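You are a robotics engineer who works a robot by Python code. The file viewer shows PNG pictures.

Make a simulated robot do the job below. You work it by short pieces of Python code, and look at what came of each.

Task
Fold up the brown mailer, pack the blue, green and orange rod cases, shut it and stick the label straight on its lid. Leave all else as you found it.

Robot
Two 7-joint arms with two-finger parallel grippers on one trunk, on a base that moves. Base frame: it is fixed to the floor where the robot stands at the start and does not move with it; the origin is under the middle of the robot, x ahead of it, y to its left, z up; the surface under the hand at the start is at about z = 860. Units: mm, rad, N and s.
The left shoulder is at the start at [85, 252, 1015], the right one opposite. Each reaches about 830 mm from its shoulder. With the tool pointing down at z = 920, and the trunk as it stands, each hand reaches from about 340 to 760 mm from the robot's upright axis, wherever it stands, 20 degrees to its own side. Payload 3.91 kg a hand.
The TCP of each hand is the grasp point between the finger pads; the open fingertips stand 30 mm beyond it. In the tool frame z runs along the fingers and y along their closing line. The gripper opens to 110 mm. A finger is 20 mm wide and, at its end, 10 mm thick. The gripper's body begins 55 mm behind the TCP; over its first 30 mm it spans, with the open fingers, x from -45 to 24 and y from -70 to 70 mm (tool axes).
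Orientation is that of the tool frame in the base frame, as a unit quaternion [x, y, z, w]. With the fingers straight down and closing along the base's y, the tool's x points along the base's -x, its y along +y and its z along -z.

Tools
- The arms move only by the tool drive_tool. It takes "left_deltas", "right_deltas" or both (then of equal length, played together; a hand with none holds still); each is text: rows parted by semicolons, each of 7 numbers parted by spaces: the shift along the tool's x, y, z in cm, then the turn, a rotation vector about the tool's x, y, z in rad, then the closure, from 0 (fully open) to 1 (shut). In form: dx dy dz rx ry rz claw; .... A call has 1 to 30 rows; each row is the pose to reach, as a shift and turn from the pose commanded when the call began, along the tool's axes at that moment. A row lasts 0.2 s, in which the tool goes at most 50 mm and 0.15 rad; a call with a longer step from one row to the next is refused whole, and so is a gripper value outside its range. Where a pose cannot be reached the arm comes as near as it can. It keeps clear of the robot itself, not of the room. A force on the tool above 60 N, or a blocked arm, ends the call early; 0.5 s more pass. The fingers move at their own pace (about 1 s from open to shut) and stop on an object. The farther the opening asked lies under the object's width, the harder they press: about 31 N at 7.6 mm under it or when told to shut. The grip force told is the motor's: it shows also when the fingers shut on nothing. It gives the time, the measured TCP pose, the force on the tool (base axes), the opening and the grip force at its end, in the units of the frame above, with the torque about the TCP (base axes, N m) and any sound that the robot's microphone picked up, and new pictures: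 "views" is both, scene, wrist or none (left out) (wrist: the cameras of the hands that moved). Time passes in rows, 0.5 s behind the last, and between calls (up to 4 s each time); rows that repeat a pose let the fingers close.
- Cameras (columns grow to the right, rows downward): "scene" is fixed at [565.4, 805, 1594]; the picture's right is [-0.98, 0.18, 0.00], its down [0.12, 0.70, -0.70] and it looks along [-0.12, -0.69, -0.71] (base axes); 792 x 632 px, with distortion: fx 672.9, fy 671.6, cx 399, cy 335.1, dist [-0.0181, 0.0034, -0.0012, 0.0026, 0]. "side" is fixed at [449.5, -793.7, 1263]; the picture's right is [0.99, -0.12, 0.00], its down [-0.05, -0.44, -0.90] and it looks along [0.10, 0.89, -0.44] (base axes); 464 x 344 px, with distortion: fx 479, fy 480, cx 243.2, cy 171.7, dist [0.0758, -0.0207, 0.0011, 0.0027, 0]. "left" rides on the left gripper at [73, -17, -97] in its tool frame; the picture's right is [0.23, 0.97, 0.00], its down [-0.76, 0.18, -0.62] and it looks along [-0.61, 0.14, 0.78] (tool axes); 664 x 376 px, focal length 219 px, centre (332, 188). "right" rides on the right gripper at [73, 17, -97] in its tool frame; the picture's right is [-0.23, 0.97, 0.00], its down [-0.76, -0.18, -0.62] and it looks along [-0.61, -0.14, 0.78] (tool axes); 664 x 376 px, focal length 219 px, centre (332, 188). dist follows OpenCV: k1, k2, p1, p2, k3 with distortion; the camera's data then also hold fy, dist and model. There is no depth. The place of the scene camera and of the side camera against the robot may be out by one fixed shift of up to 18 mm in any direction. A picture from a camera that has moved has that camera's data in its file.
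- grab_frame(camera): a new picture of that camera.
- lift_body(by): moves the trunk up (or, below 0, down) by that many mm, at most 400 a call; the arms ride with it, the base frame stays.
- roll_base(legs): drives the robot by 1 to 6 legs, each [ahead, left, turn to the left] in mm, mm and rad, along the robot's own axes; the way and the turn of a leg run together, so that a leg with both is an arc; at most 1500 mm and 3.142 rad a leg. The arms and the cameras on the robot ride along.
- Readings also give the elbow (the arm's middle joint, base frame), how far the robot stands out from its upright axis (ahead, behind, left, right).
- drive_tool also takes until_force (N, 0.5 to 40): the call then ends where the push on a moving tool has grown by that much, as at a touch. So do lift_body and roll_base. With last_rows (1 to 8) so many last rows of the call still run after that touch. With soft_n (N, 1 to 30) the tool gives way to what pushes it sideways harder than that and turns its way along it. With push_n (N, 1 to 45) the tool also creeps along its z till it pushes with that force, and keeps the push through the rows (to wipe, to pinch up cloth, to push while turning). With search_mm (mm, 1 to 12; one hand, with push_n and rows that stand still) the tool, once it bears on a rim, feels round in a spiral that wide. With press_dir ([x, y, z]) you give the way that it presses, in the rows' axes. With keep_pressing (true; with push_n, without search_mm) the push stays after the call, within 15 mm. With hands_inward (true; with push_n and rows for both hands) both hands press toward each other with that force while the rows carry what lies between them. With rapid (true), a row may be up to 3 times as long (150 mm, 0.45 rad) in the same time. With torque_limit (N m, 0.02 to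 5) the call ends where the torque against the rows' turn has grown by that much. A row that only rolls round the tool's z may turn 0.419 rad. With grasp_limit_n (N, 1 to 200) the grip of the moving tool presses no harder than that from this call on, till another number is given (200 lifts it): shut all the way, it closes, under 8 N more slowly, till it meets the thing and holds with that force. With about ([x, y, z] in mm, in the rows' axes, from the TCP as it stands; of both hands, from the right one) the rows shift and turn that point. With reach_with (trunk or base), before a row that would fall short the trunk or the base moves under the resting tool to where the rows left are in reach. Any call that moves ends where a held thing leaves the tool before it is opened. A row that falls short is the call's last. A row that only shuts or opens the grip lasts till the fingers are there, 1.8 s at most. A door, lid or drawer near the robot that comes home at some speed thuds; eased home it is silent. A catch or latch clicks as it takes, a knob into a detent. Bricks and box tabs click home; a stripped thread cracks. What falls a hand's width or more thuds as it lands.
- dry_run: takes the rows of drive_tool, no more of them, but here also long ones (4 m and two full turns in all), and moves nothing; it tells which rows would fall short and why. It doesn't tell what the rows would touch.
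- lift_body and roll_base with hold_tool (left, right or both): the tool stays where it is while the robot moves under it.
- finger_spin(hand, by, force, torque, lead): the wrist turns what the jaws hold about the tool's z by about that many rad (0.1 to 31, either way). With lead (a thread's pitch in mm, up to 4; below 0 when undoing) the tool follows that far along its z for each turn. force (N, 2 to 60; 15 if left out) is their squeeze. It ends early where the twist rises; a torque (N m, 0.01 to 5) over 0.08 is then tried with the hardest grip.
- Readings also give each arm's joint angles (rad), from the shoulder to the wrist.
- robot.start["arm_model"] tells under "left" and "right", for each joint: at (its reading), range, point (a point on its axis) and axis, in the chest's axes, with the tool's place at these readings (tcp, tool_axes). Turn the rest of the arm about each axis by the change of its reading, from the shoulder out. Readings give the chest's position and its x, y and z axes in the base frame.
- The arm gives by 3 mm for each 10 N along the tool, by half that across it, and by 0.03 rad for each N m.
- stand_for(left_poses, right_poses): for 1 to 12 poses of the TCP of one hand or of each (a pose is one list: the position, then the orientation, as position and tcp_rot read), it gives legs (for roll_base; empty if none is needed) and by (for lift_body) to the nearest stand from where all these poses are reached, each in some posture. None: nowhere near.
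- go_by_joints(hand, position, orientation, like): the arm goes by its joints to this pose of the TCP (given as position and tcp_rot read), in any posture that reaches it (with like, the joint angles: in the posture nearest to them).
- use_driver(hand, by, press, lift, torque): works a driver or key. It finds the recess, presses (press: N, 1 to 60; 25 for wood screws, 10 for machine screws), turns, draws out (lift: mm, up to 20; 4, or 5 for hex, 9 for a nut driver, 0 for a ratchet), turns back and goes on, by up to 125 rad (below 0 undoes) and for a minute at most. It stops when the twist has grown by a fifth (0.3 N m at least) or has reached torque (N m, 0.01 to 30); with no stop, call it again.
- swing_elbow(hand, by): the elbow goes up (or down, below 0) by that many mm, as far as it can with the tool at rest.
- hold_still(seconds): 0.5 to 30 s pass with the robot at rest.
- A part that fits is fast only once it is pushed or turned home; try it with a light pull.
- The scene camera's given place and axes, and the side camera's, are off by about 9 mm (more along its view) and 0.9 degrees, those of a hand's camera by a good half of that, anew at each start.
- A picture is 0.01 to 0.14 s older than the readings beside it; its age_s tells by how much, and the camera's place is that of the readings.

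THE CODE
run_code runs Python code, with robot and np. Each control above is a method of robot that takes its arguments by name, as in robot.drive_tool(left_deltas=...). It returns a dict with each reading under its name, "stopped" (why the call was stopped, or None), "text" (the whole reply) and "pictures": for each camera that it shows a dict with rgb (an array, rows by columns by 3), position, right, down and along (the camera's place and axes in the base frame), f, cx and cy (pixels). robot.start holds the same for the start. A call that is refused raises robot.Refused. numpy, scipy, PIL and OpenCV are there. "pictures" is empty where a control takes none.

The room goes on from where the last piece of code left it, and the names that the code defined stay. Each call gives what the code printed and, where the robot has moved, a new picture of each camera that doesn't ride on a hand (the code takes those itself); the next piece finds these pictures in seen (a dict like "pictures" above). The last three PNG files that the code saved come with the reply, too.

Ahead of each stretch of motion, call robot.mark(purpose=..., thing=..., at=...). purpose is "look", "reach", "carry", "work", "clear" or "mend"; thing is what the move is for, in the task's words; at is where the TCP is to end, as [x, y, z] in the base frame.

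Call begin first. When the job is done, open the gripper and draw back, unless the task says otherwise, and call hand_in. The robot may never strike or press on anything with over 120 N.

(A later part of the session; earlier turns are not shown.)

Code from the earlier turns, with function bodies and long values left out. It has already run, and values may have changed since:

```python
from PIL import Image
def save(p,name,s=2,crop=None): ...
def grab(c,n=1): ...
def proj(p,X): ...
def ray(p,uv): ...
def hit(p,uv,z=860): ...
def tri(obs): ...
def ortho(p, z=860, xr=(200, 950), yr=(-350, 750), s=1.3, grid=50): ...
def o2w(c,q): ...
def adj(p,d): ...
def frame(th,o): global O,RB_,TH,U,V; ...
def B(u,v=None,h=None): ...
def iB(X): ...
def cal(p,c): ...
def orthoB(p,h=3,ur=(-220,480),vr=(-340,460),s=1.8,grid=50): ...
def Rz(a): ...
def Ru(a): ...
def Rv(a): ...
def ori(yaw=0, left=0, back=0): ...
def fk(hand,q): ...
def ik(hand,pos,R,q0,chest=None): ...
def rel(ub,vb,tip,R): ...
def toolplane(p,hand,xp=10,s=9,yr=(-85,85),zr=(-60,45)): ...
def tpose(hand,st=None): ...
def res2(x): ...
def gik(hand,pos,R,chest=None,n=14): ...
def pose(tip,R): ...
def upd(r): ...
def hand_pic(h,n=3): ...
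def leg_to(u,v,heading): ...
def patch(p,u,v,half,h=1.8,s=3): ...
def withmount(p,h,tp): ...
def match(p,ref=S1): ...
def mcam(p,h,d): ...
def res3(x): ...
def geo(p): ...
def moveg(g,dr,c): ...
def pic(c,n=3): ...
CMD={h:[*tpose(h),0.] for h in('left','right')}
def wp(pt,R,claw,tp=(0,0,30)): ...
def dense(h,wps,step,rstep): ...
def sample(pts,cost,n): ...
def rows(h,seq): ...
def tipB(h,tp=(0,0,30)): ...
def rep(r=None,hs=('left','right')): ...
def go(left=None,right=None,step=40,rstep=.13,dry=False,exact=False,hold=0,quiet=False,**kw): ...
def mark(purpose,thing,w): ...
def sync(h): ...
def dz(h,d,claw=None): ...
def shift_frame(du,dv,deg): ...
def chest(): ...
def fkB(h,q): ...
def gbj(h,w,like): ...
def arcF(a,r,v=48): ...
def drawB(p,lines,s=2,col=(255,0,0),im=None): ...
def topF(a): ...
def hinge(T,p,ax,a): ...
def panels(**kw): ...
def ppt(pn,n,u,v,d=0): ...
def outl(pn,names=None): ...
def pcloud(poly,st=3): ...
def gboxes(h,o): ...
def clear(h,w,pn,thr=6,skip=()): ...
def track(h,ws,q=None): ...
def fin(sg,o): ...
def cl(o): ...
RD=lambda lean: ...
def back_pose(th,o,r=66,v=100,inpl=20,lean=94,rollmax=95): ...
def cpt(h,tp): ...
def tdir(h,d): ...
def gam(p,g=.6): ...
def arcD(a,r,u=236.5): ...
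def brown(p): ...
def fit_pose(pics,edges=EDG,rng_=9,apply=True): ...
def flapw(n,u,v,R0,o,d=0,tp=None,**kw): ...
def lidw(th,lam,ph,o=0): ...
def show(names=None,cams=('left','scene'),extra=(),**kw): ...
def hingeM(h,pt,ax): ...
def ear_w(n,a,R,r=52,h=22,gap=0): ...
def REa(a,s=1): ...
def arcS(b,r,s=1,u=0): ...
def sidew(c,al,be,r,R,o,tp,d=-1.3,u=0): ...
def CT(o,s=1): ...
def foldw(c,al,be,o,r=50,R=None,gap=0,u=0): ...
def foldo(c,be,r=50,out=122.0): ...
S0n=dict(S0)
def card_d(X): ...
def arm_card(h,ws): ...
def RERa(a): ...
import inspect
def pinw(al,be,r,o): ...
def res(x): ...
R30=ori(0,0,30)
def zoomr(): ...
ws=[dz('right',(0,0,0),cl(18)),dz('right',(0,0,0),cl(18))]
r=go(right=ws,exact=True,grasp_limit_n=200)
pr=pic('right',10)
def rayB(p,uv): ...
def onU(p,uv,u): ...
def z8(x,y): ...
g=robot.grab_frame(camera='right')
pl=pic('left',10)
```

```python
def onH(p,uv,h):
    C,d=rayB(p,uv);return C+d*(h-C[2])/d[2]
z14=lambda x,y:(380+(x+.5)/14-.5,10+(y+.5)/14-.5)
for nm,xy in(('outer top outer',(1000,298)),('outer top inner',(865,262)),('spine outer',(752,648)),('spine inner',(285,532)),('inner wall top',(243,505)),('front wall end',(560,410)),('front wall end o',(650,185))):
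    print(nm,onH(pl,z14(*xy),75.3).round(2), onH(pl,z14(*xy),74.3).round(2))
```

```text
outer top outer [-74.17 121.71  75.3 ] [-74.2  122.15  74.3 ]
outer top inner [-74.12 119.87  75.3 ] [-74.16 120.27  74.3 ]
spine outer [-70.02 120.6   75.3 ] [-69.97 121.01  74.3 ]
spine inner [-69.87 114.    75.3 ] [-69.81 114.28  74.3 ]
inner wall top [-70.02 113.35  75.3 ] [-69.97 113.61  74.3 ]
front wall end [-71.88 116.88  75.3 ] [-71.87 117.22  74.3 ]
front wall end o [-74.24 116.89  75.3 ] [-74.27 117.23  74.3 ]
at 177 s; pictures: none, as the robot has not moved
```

```python
sync('right');sync('left')
RL=(24,0,-59)
c0=cpt('right',RL);print(c0)
Rr_=Ru(-12)@R30
w1=wp(c0+[0,1,3],Ru(-4)@R30,cl(56),RL);w2=wp(c0+[0,2,3.5],Rr_,cl(56),RL);w3=wp(c0+[0,2,-11],Rr_,cl(56),RL)
for w in(w1,w2):print(clear('right',w,panels(),thr=7))
mark('mend','tabs of the right side wall',w3)
r=go(right=[w1,w1,w2,wp(c0+[0,2,-1],Rr_,cl(56),RL),wp(c0+[0,2,-6],Rr_,cl(56),RL),w3],exact=True)
print(cpt('right',RL),tipB('right',RL))
zoomr()
```

```text
[ -42.899 -116.791   78.696]
[('body', 'SR', 4), ('body', 'IR', 3)]
[('f+', 'table', 6), ('body', 'SR', 5), ('body', 'IR', 4)]
  > right joints allow a turn about the tool's z of: [4.712, -2.094]
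right tip [  21.2 -124.2   11.8] F [ 1.8 -4.1 54.1] T [0.93 1.27 0.18] open 55.1 0.1 err [-1.3  2.9  7.9] 2.4 q [ 2.    0.38 -1.81  2.14 -2.21  1.66 -1.37] elb [ -46. -391.  261.]
[ -42.899 -114.791   67.696] [ -44.397 -114.143   75.82 ]
at 179 s; pictures: scene, side, r0.png, s.png
```

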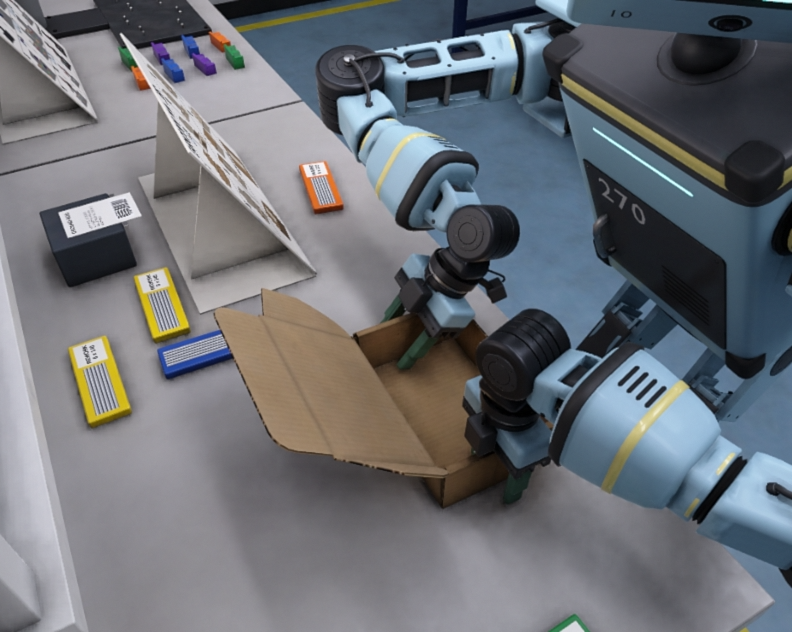

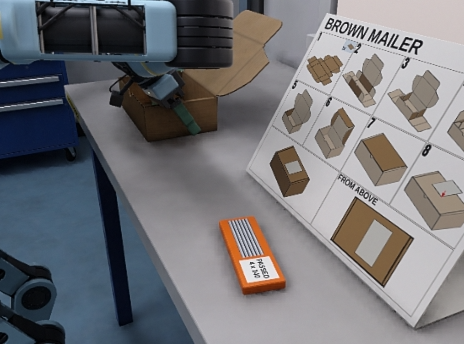

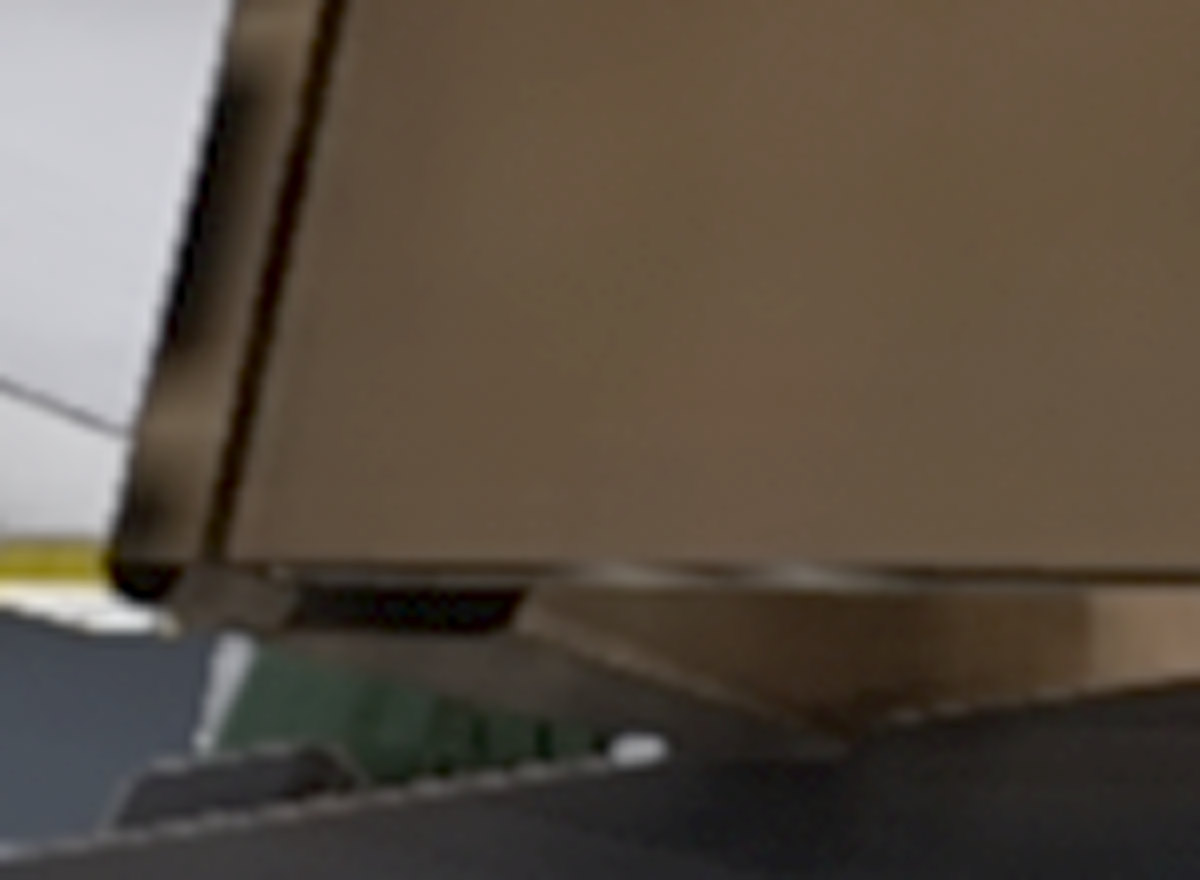

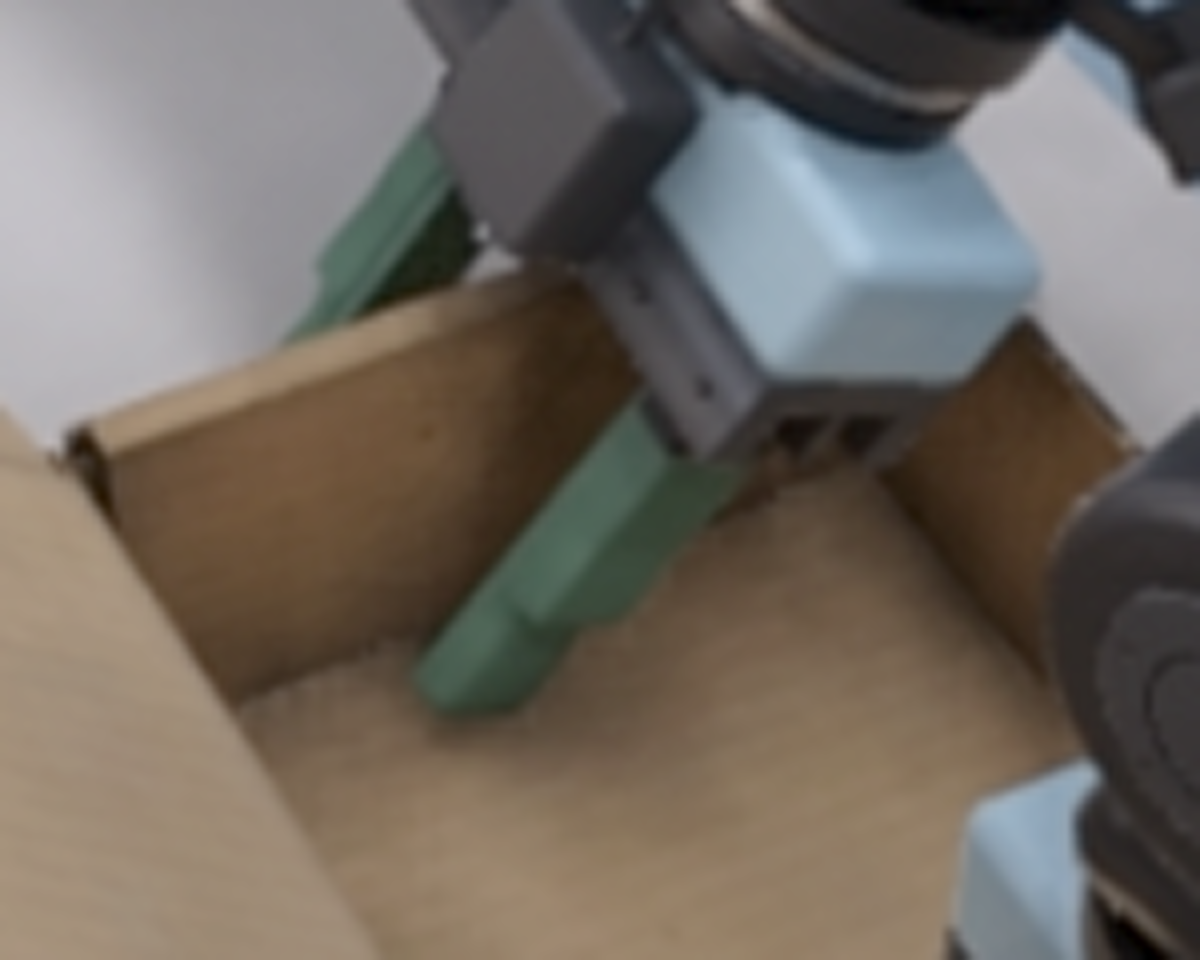

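```python
wr=[wp(c0+[0,2,4],Ru(-8)@R30,cl(56),RL),wp(c0+[0,1,8],R30,cl(56),RL)]
wl=[wp((8,113,14),ori(0,0,12),cl(62)),wp((18,115,22),R30,cl(62))]
for w in wl:print(clear('left',w,panels(),thr=6))
mark('look','tabs of both side walls',wl[-1])
r=go(left=wl,right=wr)
pr=pic('right',10);pl=pic('left',10)
save(gam(pr,.5),'r0.png',10,(200,160,320,250));save(gam(pl,.5),'l.png',10,(340,150,460,240))
print(iB(pr['position']),iB(pl['position']))
```

```text
[]
[]
  > left joints allow a turn about the tool's z of: [1.92, -5.236]
  > right joints allow a turn about the tool's z of: [4.887, -2.269]
left tip [ 16.8 112.6  19.2] F [0.1 0.3 0.2] T [ 0.03  0.01 -0.02] open 62.3 0.0 err [-1.1 -2.4 -2.8] 0.1 q [ 1.78  0.78 -1.55  2.33 -2.33  1.55 -1.62] elb [-136.  417.  212.]
right tip [  21.9 -113.8   13.6] F [ 2.2 -0.5 12.8] T [-0.01  0.63  0.01] open 56.5 0.0 err [-0.6  2.  -8.1] 0.4 q [ 1.97  0.46 -1.77  2.2  -2.26  1.55 -1.32] elb [ -54. -413.  253.]
[-108.746  -91.685   87.294] [-106.097   99.567   86.878]
at 181 s; pictures: scene, side, r0.png, l.png
```

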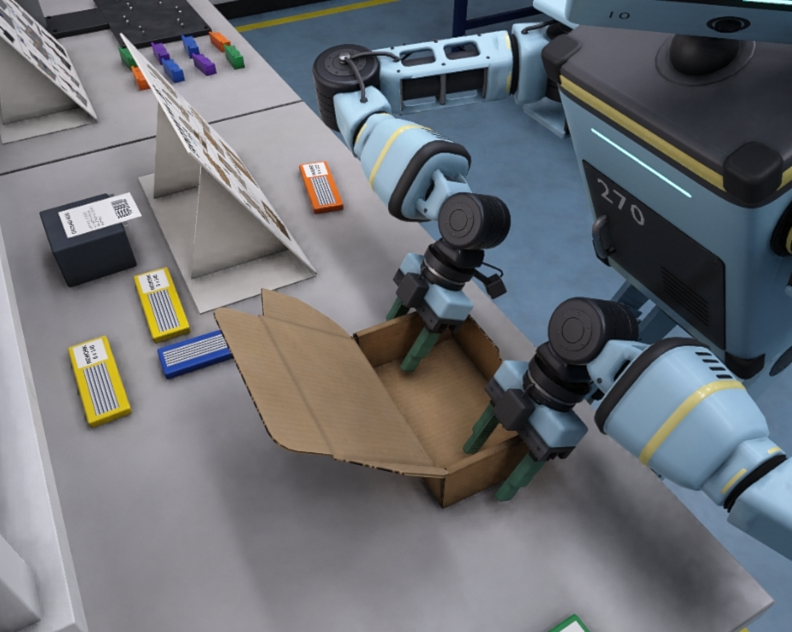

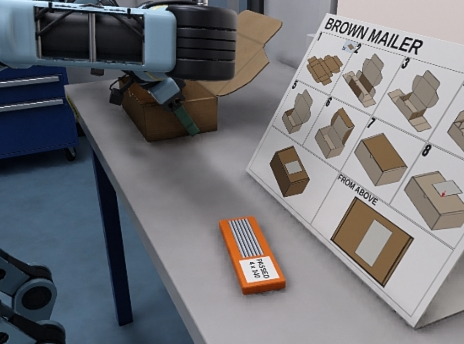

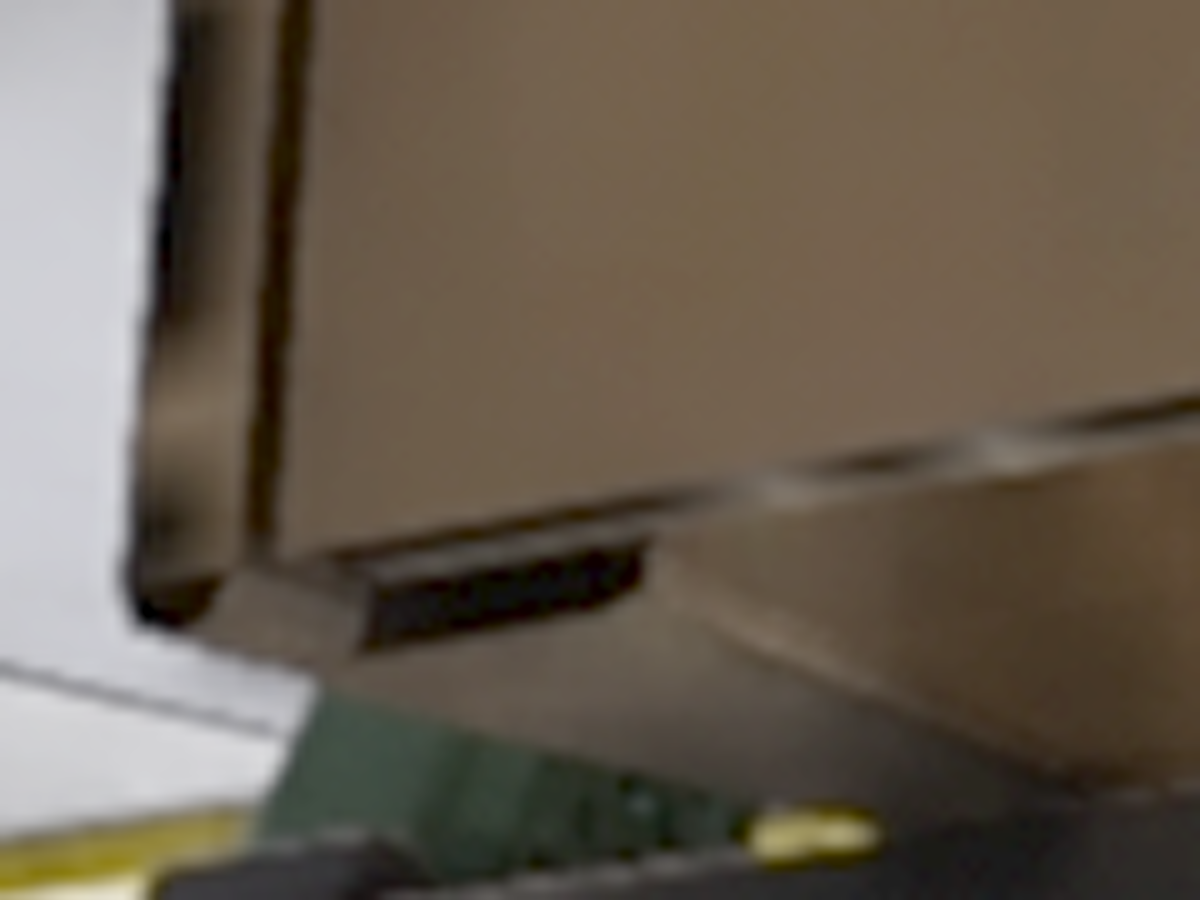

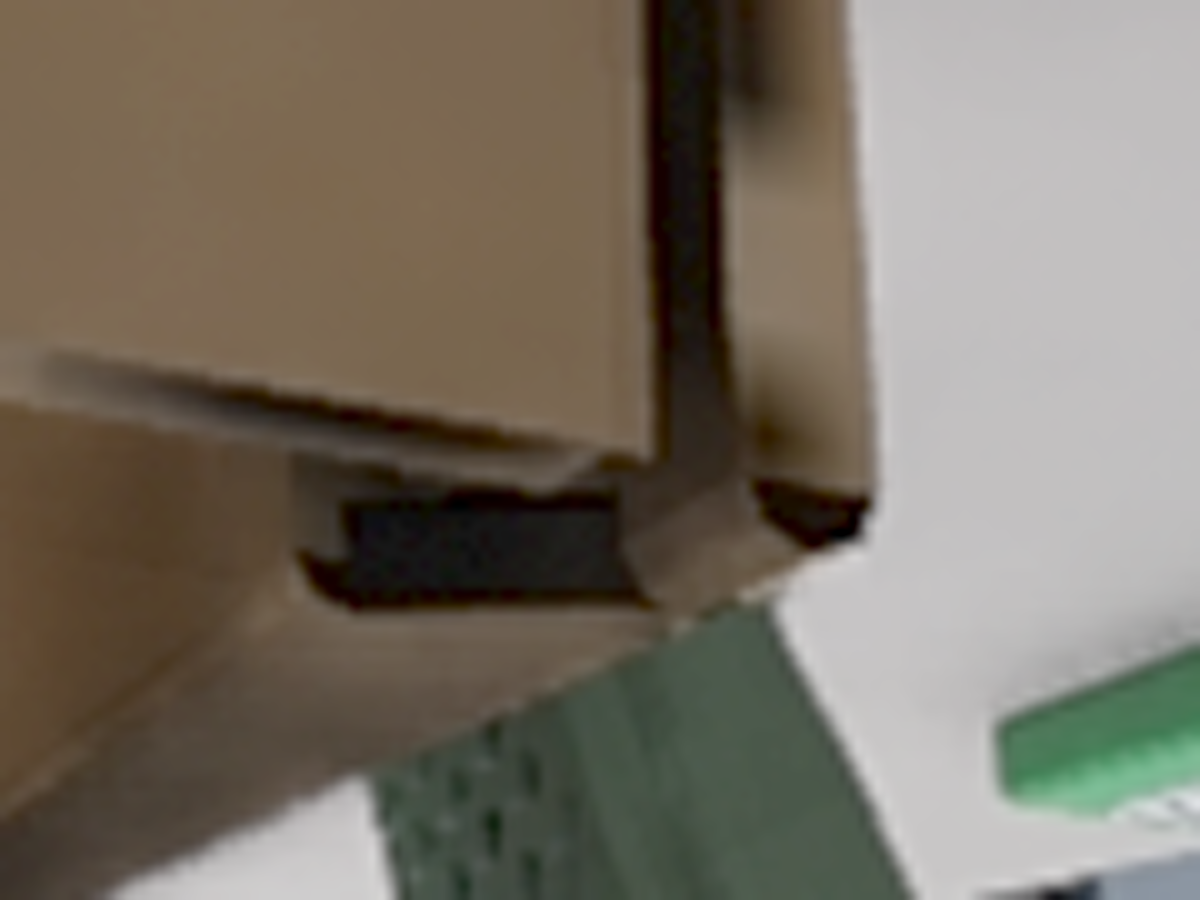

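```python
ps=pic('scene',6);pd=pic('side',6)
o1=orthoB(ps,16,(130,480),(-420,-150),3.2,25);o2=orthoB(ps,16,(-170,60),(-680,-430),3.2,25);o3=orthoB(pd,16,(-170,60),(-680,-430),3.2,25)
print(type(o1),getattr(o1,'shape',None))
Image.fromarray(o1).save('o1.png');Image.fromarray(np.hstack([o2,o3])).save('o2.png')
o4=orthoB(S0n,16,(0,250),(230,420),3.2,25);Image.fromarray(o4).save('o4.png')
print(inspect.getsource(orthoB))
```

```text
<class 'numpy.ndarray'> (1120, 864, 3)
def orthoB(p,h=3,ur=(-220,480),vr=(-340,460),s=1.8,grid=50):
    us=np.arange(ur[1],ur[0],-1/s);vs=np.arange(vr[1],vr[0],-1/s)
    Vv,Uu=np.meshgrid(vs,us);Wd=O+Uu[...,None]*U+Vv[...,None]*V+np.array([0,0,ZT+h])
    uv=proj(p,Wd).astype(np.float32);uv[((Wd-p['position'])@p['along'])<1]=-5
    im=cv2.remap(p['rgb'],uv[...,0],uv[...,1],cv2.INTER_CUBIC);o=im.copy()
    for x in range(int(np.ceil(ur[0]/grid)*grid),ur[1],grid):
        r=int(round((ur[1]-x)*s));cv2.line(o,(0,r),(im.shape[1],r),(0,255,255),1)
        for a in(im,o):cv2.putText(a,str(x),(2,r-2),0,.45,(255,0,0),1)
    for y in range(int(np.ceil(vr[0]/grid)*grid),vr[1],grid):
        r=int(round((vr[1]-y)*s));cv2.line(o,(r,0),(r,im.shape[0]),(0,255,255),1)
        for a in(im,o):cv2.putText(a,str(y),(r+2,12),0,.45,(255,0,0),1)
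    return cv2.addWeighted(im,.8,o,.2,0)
at 181 s; pictures: o1.png, o2.png, o4.png
```

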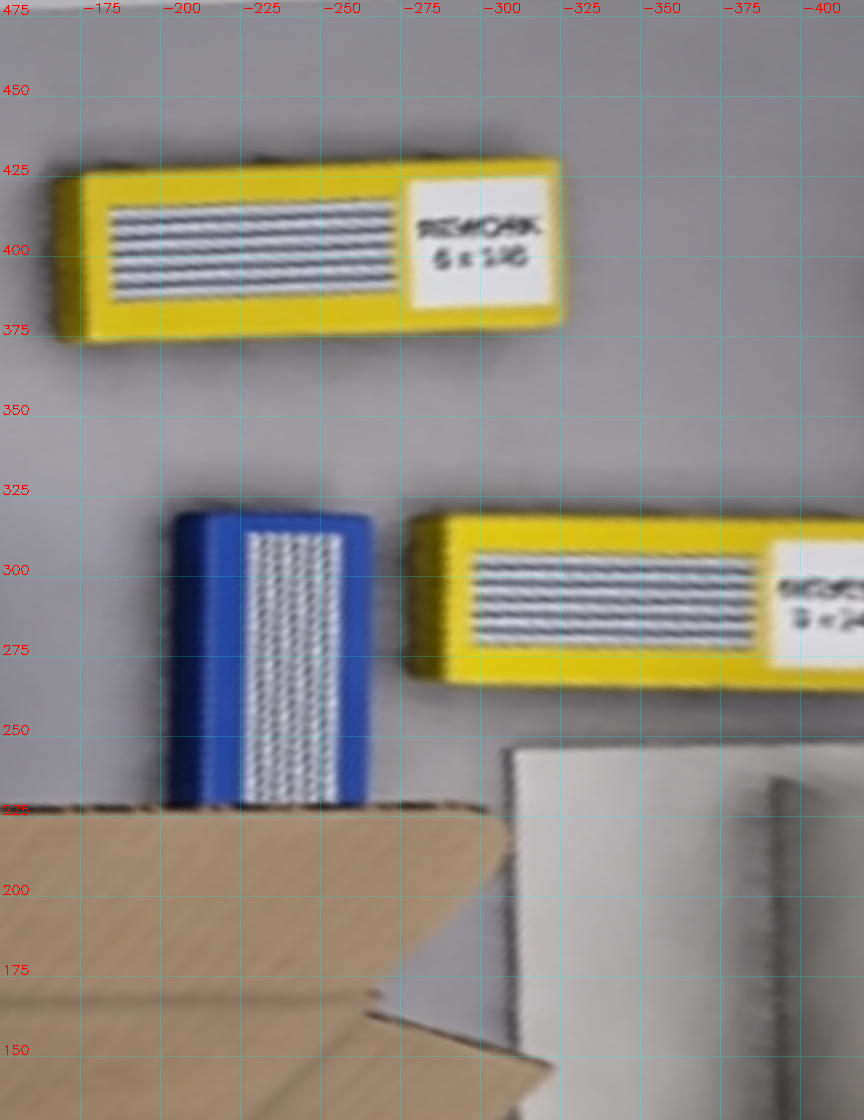

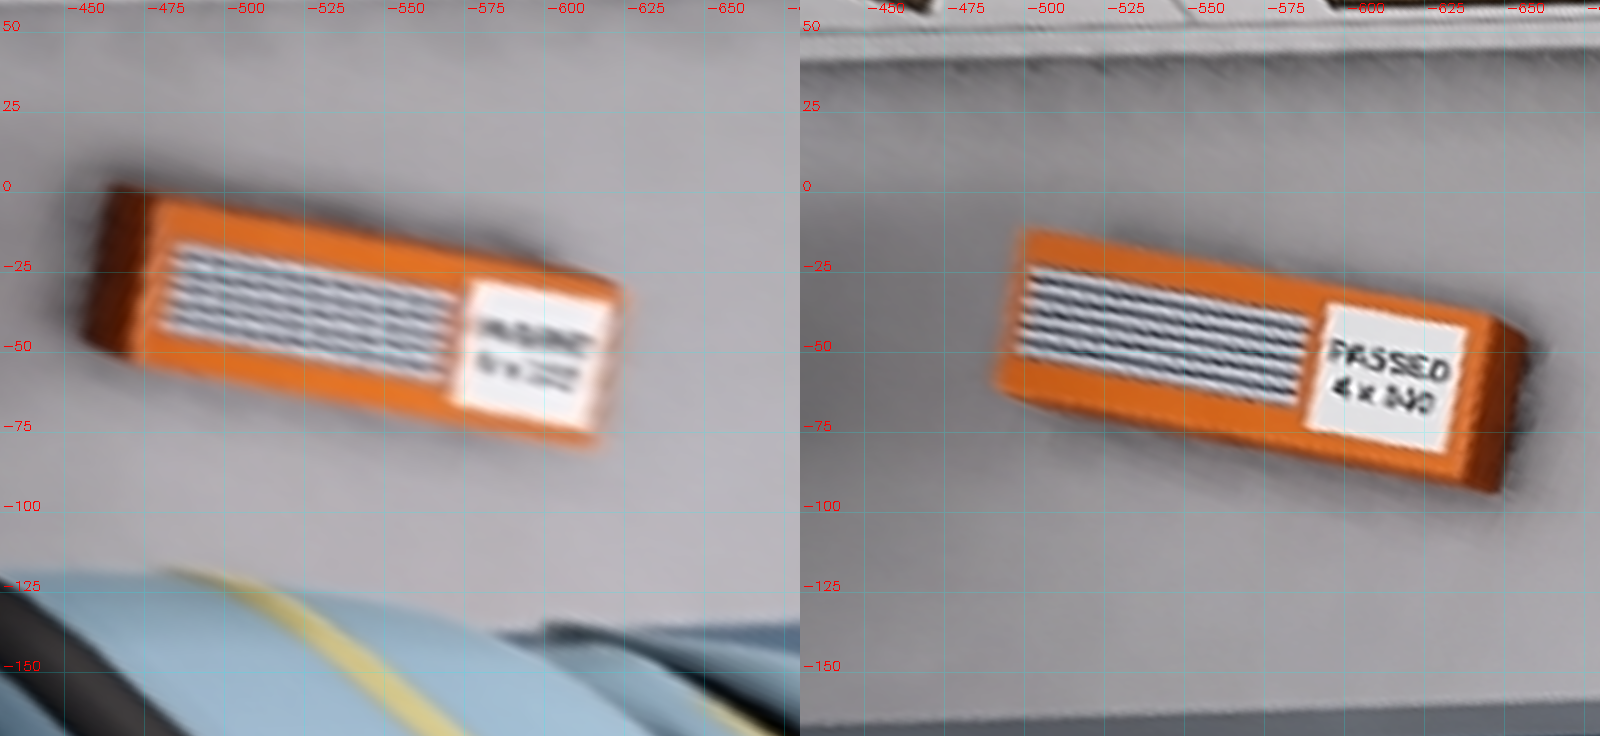

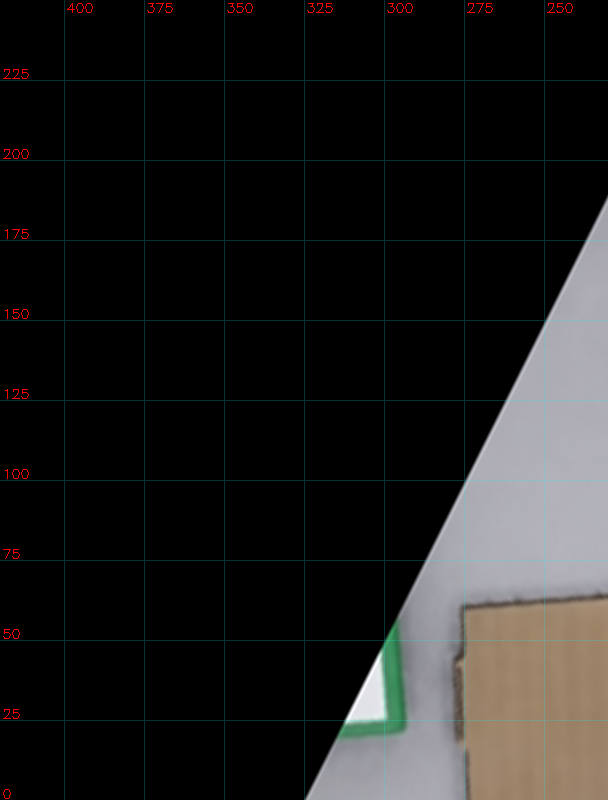

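```python
CMD['right'][0]=CMD['right'][0]+np.array([0,0,-13.4]);sync('left')
shift_frame(2.5,1,0)
wr=[wp((12,-117,60),ori(0,0,22),cl(56)),wp((5,-125,98),ori(0,0,14),cl(60)),wp((20,-235,98),ori(0,0,12),cl(70)),wp((70,-252,80),ori(0,0,12),cl(72)),wp((180,-250,60),ori(0,0,12),cl(72)),wp((240,-246,42),ori(0,0,12),cl(72))]
wl=[wp((10,116,60),ori(0,0,20),cl(62)),wp((5,125,98),ori(0,0,10),cl(64)),wp((40,240,98),ori(2,0,3),cl(76)),wp((94,322,55),ori(3.5),cl(78))]
pn=panels()
for h,ws in(('right',wr),('left',wl)):
    S_=sample(*dense(h,ws,20,.1),16)
    print(h,[c for c in(clear(h,w,pn,thr=9) for w in S_) if c])
    print(list(track(h,ws))[-1])
wg=wp((243,-245,4),ori(0,0,12),cl(72))
print(arm_card('right',wr+[wg]),list(track('right',wr+[wg]))[-1])
go(left=wl,right=wr+[wg],dry=True);
```

```text
right [[('body', 'DR', 8)]]
(array([ 1.96,  0.48, -1.51,  1.17, -1.78,  1.41, -2.42]), np.float64(0.0), array([ -58., -424.,  259.]))
left []
(array([ 1.76,  0.95, -1.18,  1.58, -1.73,  1.73, -2.52]), np.float64(0.0), array([-180.,  458.,  231.]))
[(263, 161, 0), (260, 169, 0), (185, 165, 0), (130, 120, 0), (48, 36, 0), (30, 0, 0), (32, -9, 0)] (array([ 1.93,  0.46, -1.57,  1.13, -1.78,  1.33, -2.42]), np.float64(0.0), array([ -57., -419.,  246.]))
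12 rows every row is in reach
at 181 s; pictures: scene, side
```

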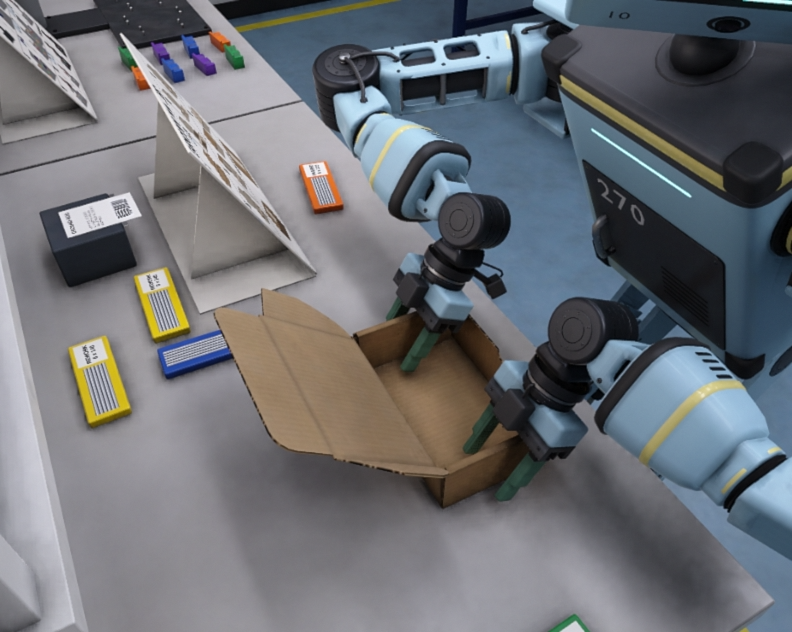

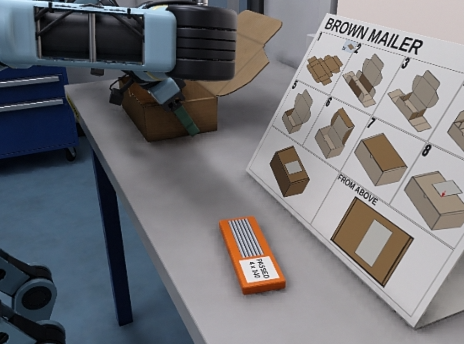

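```python
print(iB(CARD_foot),iB(CARD_top))
for ug in(243,228,215):
  for bk in(12,20,28):
    ws=wr[:3]+[wp((70,-250,80),ori(0,0,bk),cl(72)),wp((170,-248,50),ori(0,0,bk),cl(72)),wp((ug,-245,5),ori(0,0,bk),cl(72))]
    print(ug,bk,arm_card('right',ws)[-1],clear('right',ws[-1],pn,thr=12),list(track('right',ws))[-1][2])
```

```text
[  51.443 -335.476   -0.617] [ 201.056 -332.043  260.235]
243 12 (32, -9, 0) [('f+', 'table', 3), ('f-', 'table', 3)] [ -57. -419.  242.]
243 20 (31, -2, 0) [('f+', 'table', 2), ('f-', 'table', 2)] [ -68. -443.  236.]
243 28 (33, 7, 0) [('f+', 'table', 0), ('f-', 'table', 0)] [ -79. -462.  226.]
228 12 (30, -5, 0) [('f+', 'table', 3), ('f-', 'table', 3)] [ -63. -432.  240.]
228 20 (32, 5, 0) [('f+', 'table', 2), ('f-', 'table', 2)] [ -73. -454.  234.]
228 28 (37, 15, 0) [('f+', 'table', 0), ('f-', 'table', 0)] [ -84. -471.  224.]
215 12 (31, 0, 0) [('f+', 'table', 3), ('f-', 'table', 3)] [ -67. -443.  239.]
215 20 (35, 11, 0) [('f+', 'table', 2), ('f-', 'table', 2), ('body', 'DR', 9)] [ -78. -463.  232.]
215 28 (42, 23, 0) [('f+', 'table', 0), ('f-', 'table', 0), ('body', 'DR', 7)] [ -89. -478.  222.]
at 181 s; pictures: none, as the robot has not moved
```

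```python
RB18=ori(0,0,18)
wr=[wp((12,-117,60),ori(0,0,24),cl(56)),wp((5,-125,100),ori(0,0,20),cl(60)),wp((15,-235,100),RB18,cl(70)),wp((70,-252,75),RB18,cl(74)),wp((150,-251,52),RB18,cl(74)),wp((205,-248,42),RB18,cl(74))]
S_=sample(*dense('right',wr,20,.1),24);print([c for c in(clear('right',w,pn,thr=7) for w in S_) if c])
mark('reach','blue rod case',wr[-1])
r=go(left=wl,right=wr,step=34)
pr=pic('right',5);pl=pic('left',5)
Image.fromarray(np.hstack([orthoB(pr,12,(140,340),(-330,-170),4,25),orthoB(pl,12,(0,200),(240,400),4,25)])).save('o1.png')
save(pr,'r.png',2)
```

```text
[]
  > left joints allow a turn about the tool's z of: [0.349, -5.411]
  > right joints allow a turn about the tool's z of: [5.76, -0.698]
left tip [ 94.  324.3  58.1] F [-0.3 -1.2 -0.4] T [ 0.01 -0.    0.  ] open 77.1 0.0 err [-0.1  2.1  3.1] 0.5 q [ 1.92  0.98 -1.4   1.58 -1.64  1.65 -2.52] elb [-181.  464.  259.]
right tip [ 205.7 -245.7   42.6] F [-0.2 -0.3  0. ] T [0.02 0.02 0.01] open 74.7 0.0 err [0.3 2.2 0.5] 0.9 q [ 2.01  0.63 -1.62  1.51 -1.85  1.31 -2.19] elb [ -80. -467.  271.]
at 185 s; pictures: scene, side, o1.png, r.png
```

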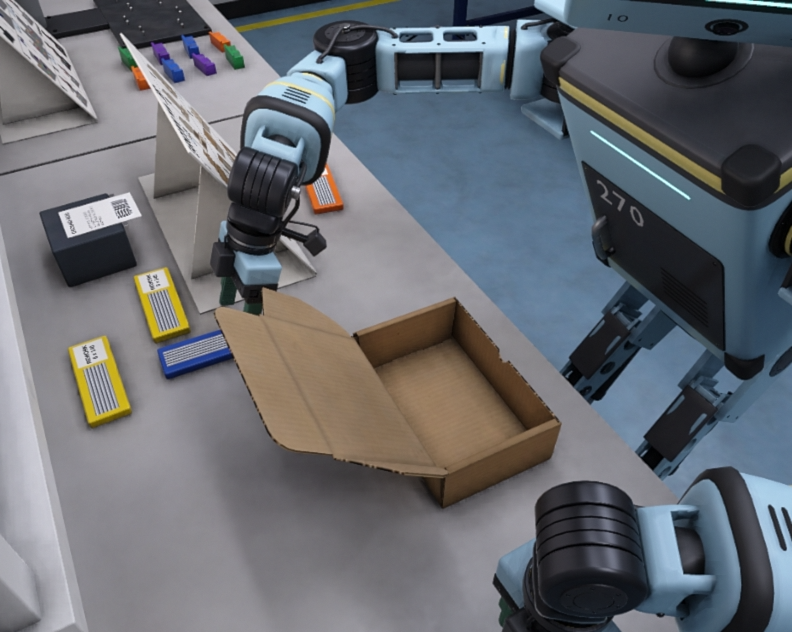

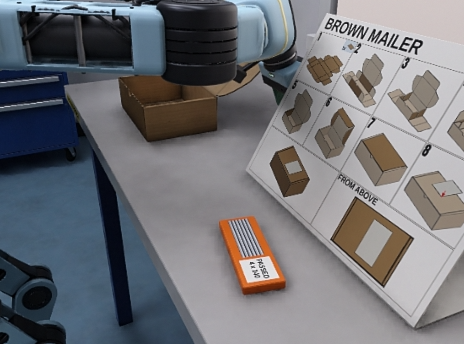

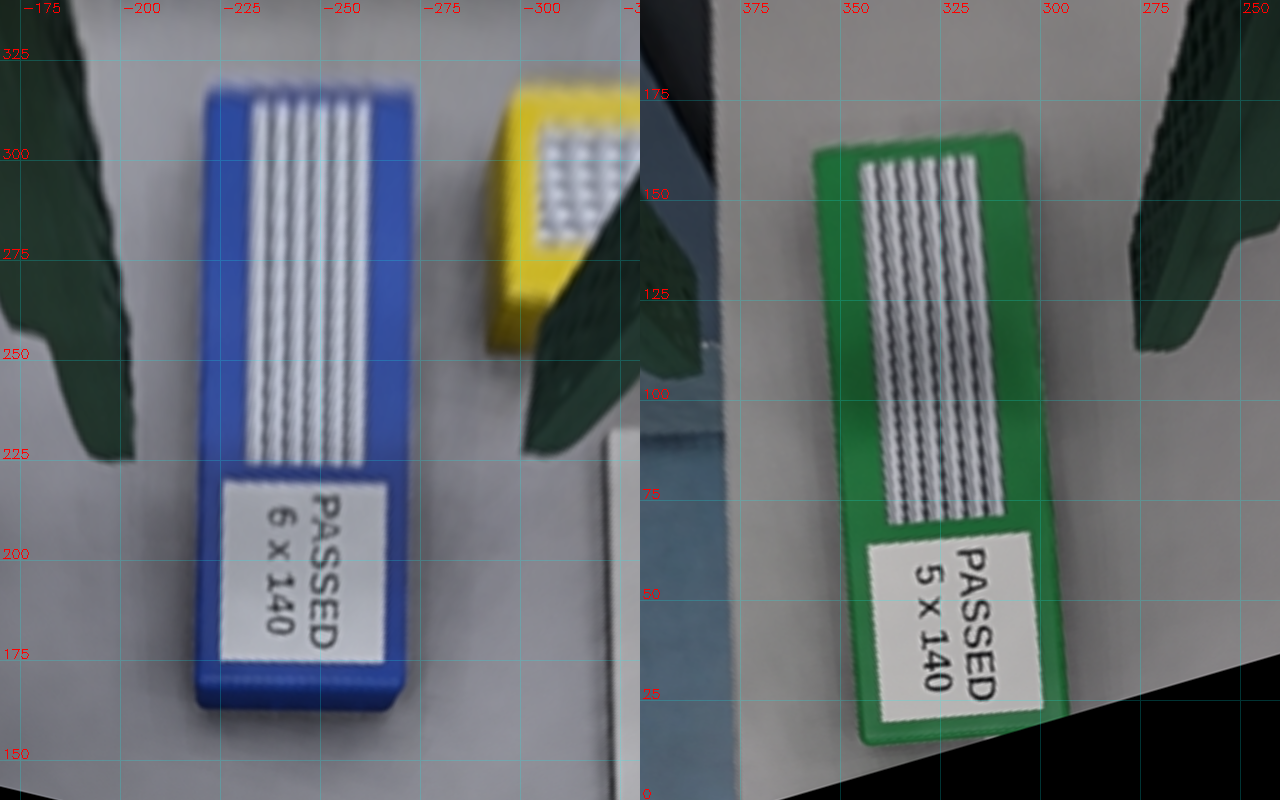

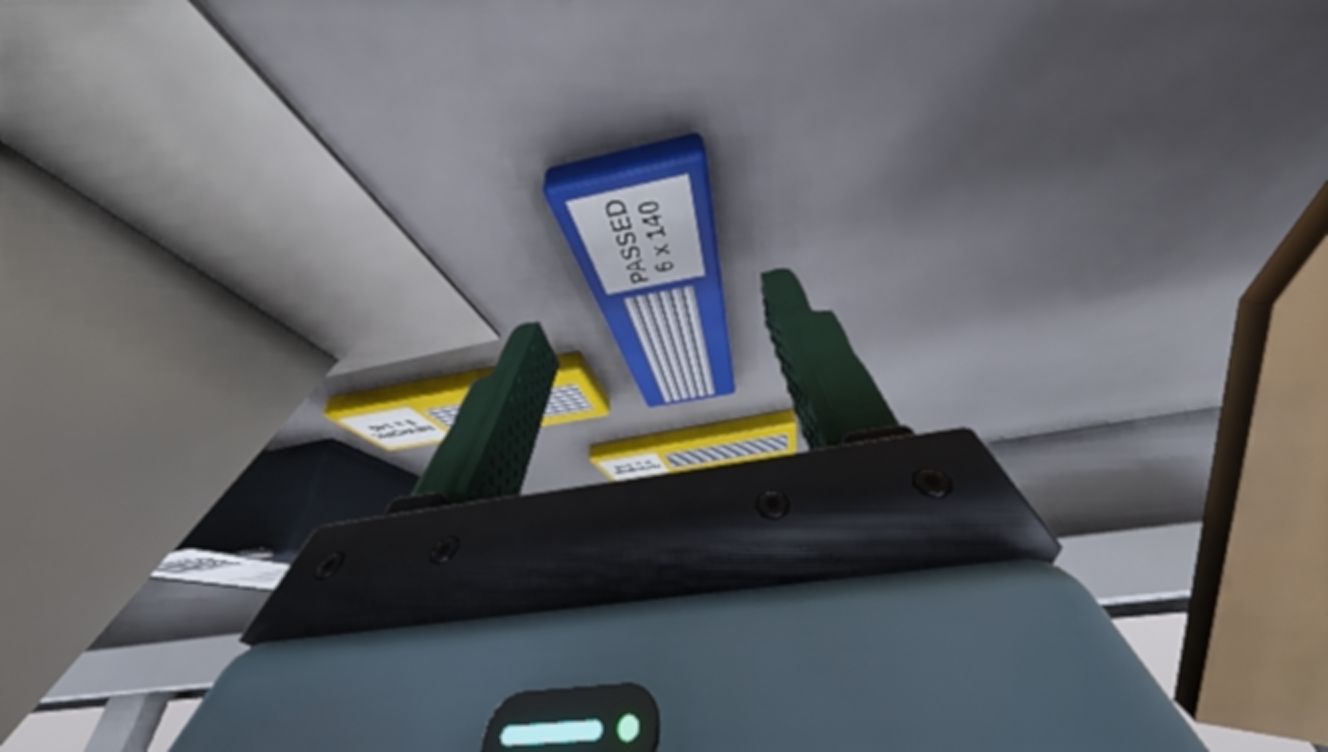

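```python
RBL=ori(-0.8,0,18);RGR=ori(4.5)
wr=[wp((222,-247,22),RBL,cl(72)),wp((227,-247,5),RBL,cl(70))]
wl=[wp((91,324,22),RGR,cl(76)),wp((91,324,2),RGR,cl(72))]
mark('reach','blue and green rod cases',wr[-1])
r=go(left=wl,right=wr,step=16)
print(cpt('right',(0,0,30)),cpt('left',(0,0,30)))
```

```text
> left joints allow a turn about the tool's z of: [0.349, -5.411]
  > right joints allow a turn about the tool's z of: [5.76, -0.698]
left tip [ 93.  326.5   4.2] F [-0.8 -0.4  0.3] T [ 0.03 -0.02 -0.01] open 72.4 0.0 err [1.9 2.4 2.2] 0.2 q [ 1.82  0.98 -1.42  1.57 -1.69  1.54 -2.5 ] elb [-185.  464.  236.]
right tip [ 225.  -245.7    7. ] F [ 0.6 -0.3  0.1] T [ 0.01 -0.01 -0.01] open 69.7 0.0 err [-2.4  1.2  1.9] 1.1 q [ 1.96  0.58 -1.63  1.4  -1.88  1.24 -2.23] elb [ -71. -456.  252.]
[ 227. -247.    5.] [ 91. 324.   2.]
at 186 s; pictures: scene, side
```

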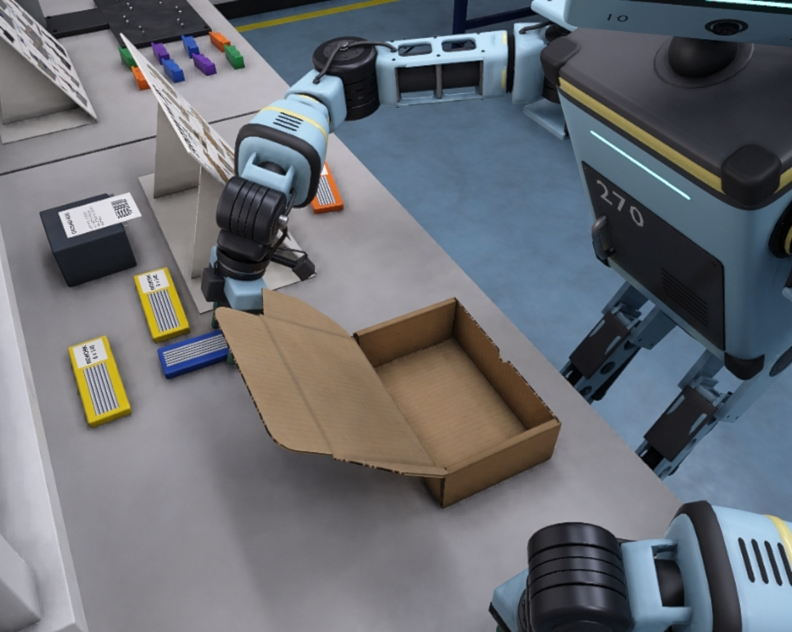

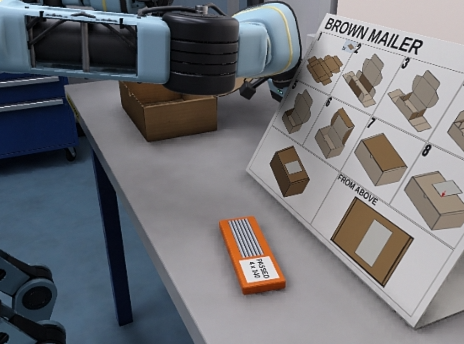

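```python
wr=[wp((228,-247,2.5),RBL,cl(58)),wp((228,-247,2.5),RBL,1)]
wl=[wp((90,323,0.5),RGR,cl(58)),wp((90,323,0.5),RGR,1)]
r=go(left=wl,right=wr,exact=True)
GB=(tipB('right'),);GG=(tipB('left'),)
mark('carry','blue rod case',wp((0,17,8),Rz(-90)@RB18,1))
r=go(left=[wp((88,320,35),RGR,1)],right=[wp((215,-248,32),RBL,1)],step=16)
pr=pic('right',3);pl=pic('left',3);Image.fromarray(np.vstack([pr['rgb'],pl['rgb']])).save('r.png')
```

```text
> left joints allow a turn about the tool's z of: [0.524, -5.411]
  > right joints allow a turn about the tool's z of: [5.76, -0.698]
left tip [ 90.6 326.2   3.9] F [0.5 0.2 1.9] T [-0.02  0.07  0.  ] open 53.3 30.4 err [0.5 3.  3.4] 0.3 q [ 1.82  0.98 -1.42  1.58 -1.7   1.54 -2.5 ] elb [-185.  463.  236.]
right tip [ 225.1 -245.8    7.5] F [ 0.9 -0.2  2.5] T [0.01 0.04 0.01] open 53.6 30.2 err [-3.5  1.1  4.9] 1.2 q [ 1.96  0.58 -1.63  1.39 -1.88  1.24 -2.24] elb [ -71. -456.  252.]
  > left joints allow a turn about the tool's z of: [0.524, -5.411]
  > right joints allow a turn about the tool's z of: [5.76, -0.698]
left tip [ 88.9 322.3  36.9] F [ 0.9  0.1 -1.4] T [-0.01 -0.02 -0.01] open 53.3 31.0 err [0.8 2.2 1.9] 0.3 q [ 1.87  0.99 -1.39  1.61 -1.67  1.61 -2.48] elb [-186.  466.  248.]
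right tip [ 213.  -244.4   35.2] F [ 0.2 -0.4 -1.5] T [-0.01  0.07  0.01] open 53.6 31.1 err [-2.4  3.5  3.1] 1.0 q [ 2.    0.61 -1.61  1.47 -1.86  1.3  -2.21] elb [ -76. -463.  265.]
at 188 s; pictures: scene, side, r.png
```

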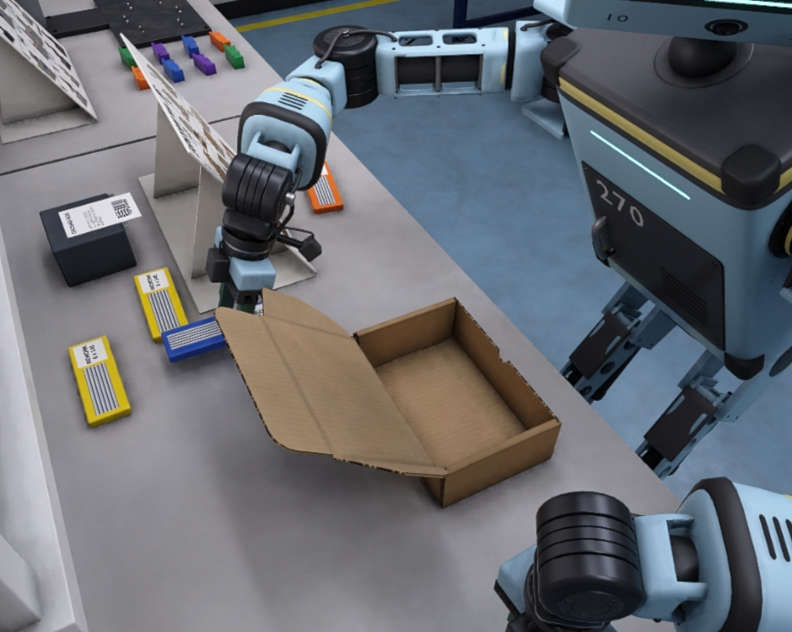

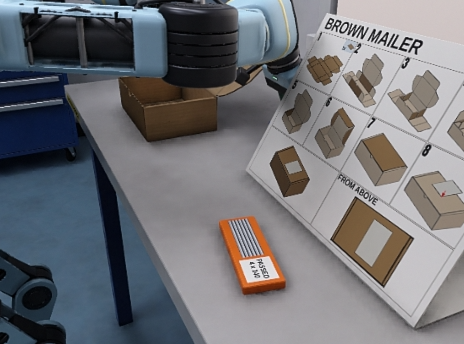

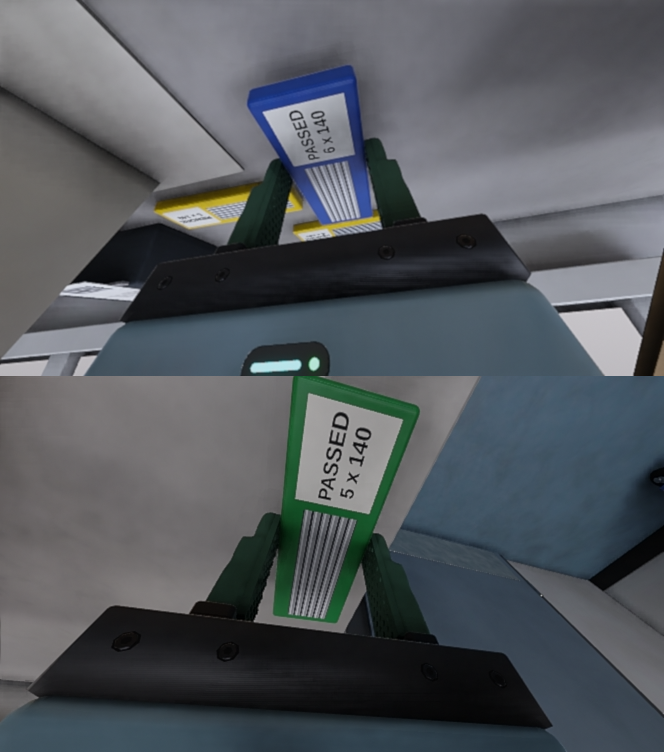

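```python
RBp=Rz(-89.2)@RBL
wr=[wp((120,-252,62),RBL,1),wp((30,-250,100),Rz(-12)@RBL,1),wp((-5,-200,112),Rz(-50)@RBL,1),wp((0,-90,112),Rz(-82)@RBL,1),wp((5,10,100),RBp,1),wp((6,12,45),RBp,1),wp((6,12,20),RBp,1)]
wl=[wp((60,315,95),Rz(25)@RGR,1),wp((10,300,112),ori(90),1)]
S_=sample(*dense('right',wr,20,.1),30);print([c for c in(clear('right',w,pn,thr=7) for w in S_) if c])
print(clear('right',wp((6,12,9),RBp,cl(66)),pn,thr=9))
print(list(track('right',wr))[-1],list(track('left',wl))[-1],arm_card('right',wr))
r=go(left=wl,right=wr,dry=True)
```

```text
[]
[('f+', 'table', 6), ('f-', 'table', 6)]
(array([ 2.1 , -0.15, -1.8 ,  1.34, -1.48,  1.67, -0.07]), np.float64(0.0), array([ -46., -218.,  291.])) (array([ 1.7 ,  1.08, -0.98,  1.95, -1.61,  1.89, -0.78]), np.float64(0.0), array([-217.,  485.,  235.])) [(99, 92, 0), (191, 171, 0), (250, 169, 0), (318, 157, 0), (397, 197, 0), (388, 189, 0), (383, 186, 0)]
19 rows every row is in reach
at 188 s; pictures: scene, side
```

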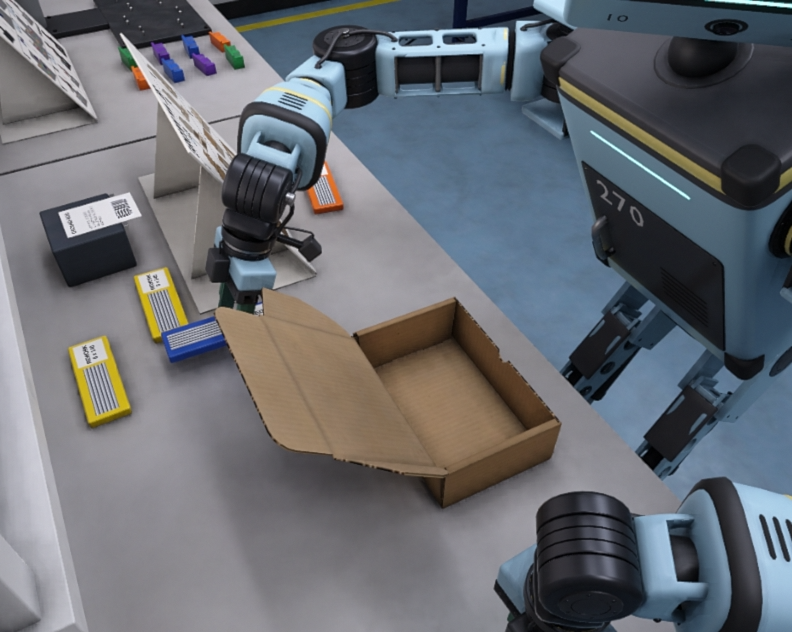

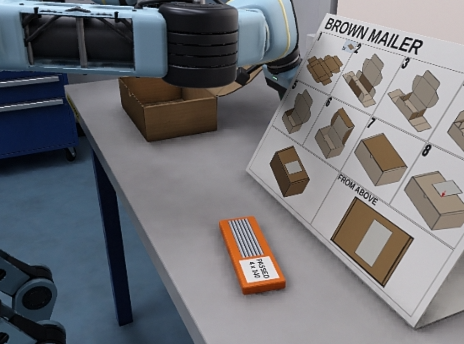

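```python
r=go(left=wl,right=wr,step=34,rstep=.11)
pr=pic('right',3);save(pr,'r.png',2)
```

```text
> left joints allow a turn about the tool's z of: [2.094, -3.665]
  > right joints allow a turn about the tool's z of: [2.967, -2.793]
left tip [ 11.1 301.3 113.8] F [-0.3 -0.4 -1.1] T [-0.01 -0.01  0.02] open 53.3 30.2 err [1.1 1.1 1.8] 0.4 q [ 1.93  1.13 -1.28  1.94 -1.54  1.77 -0.79] elb [-225.  492.  274.]
right tip [ 5.4 13.3 17.1] F [ 0.1 -0.  -2.6] T [ 0.09  0.01 -0.02] open 53.6 30.8 err [-1.3  1.3 -2.9] 1.4 q [ 2.09 -0.15 -1.8   1.36 -1.51  1.66 -0.06] elb [ -46. -221.  291.]
at 193 s; pictures: scene, side, r.png
```

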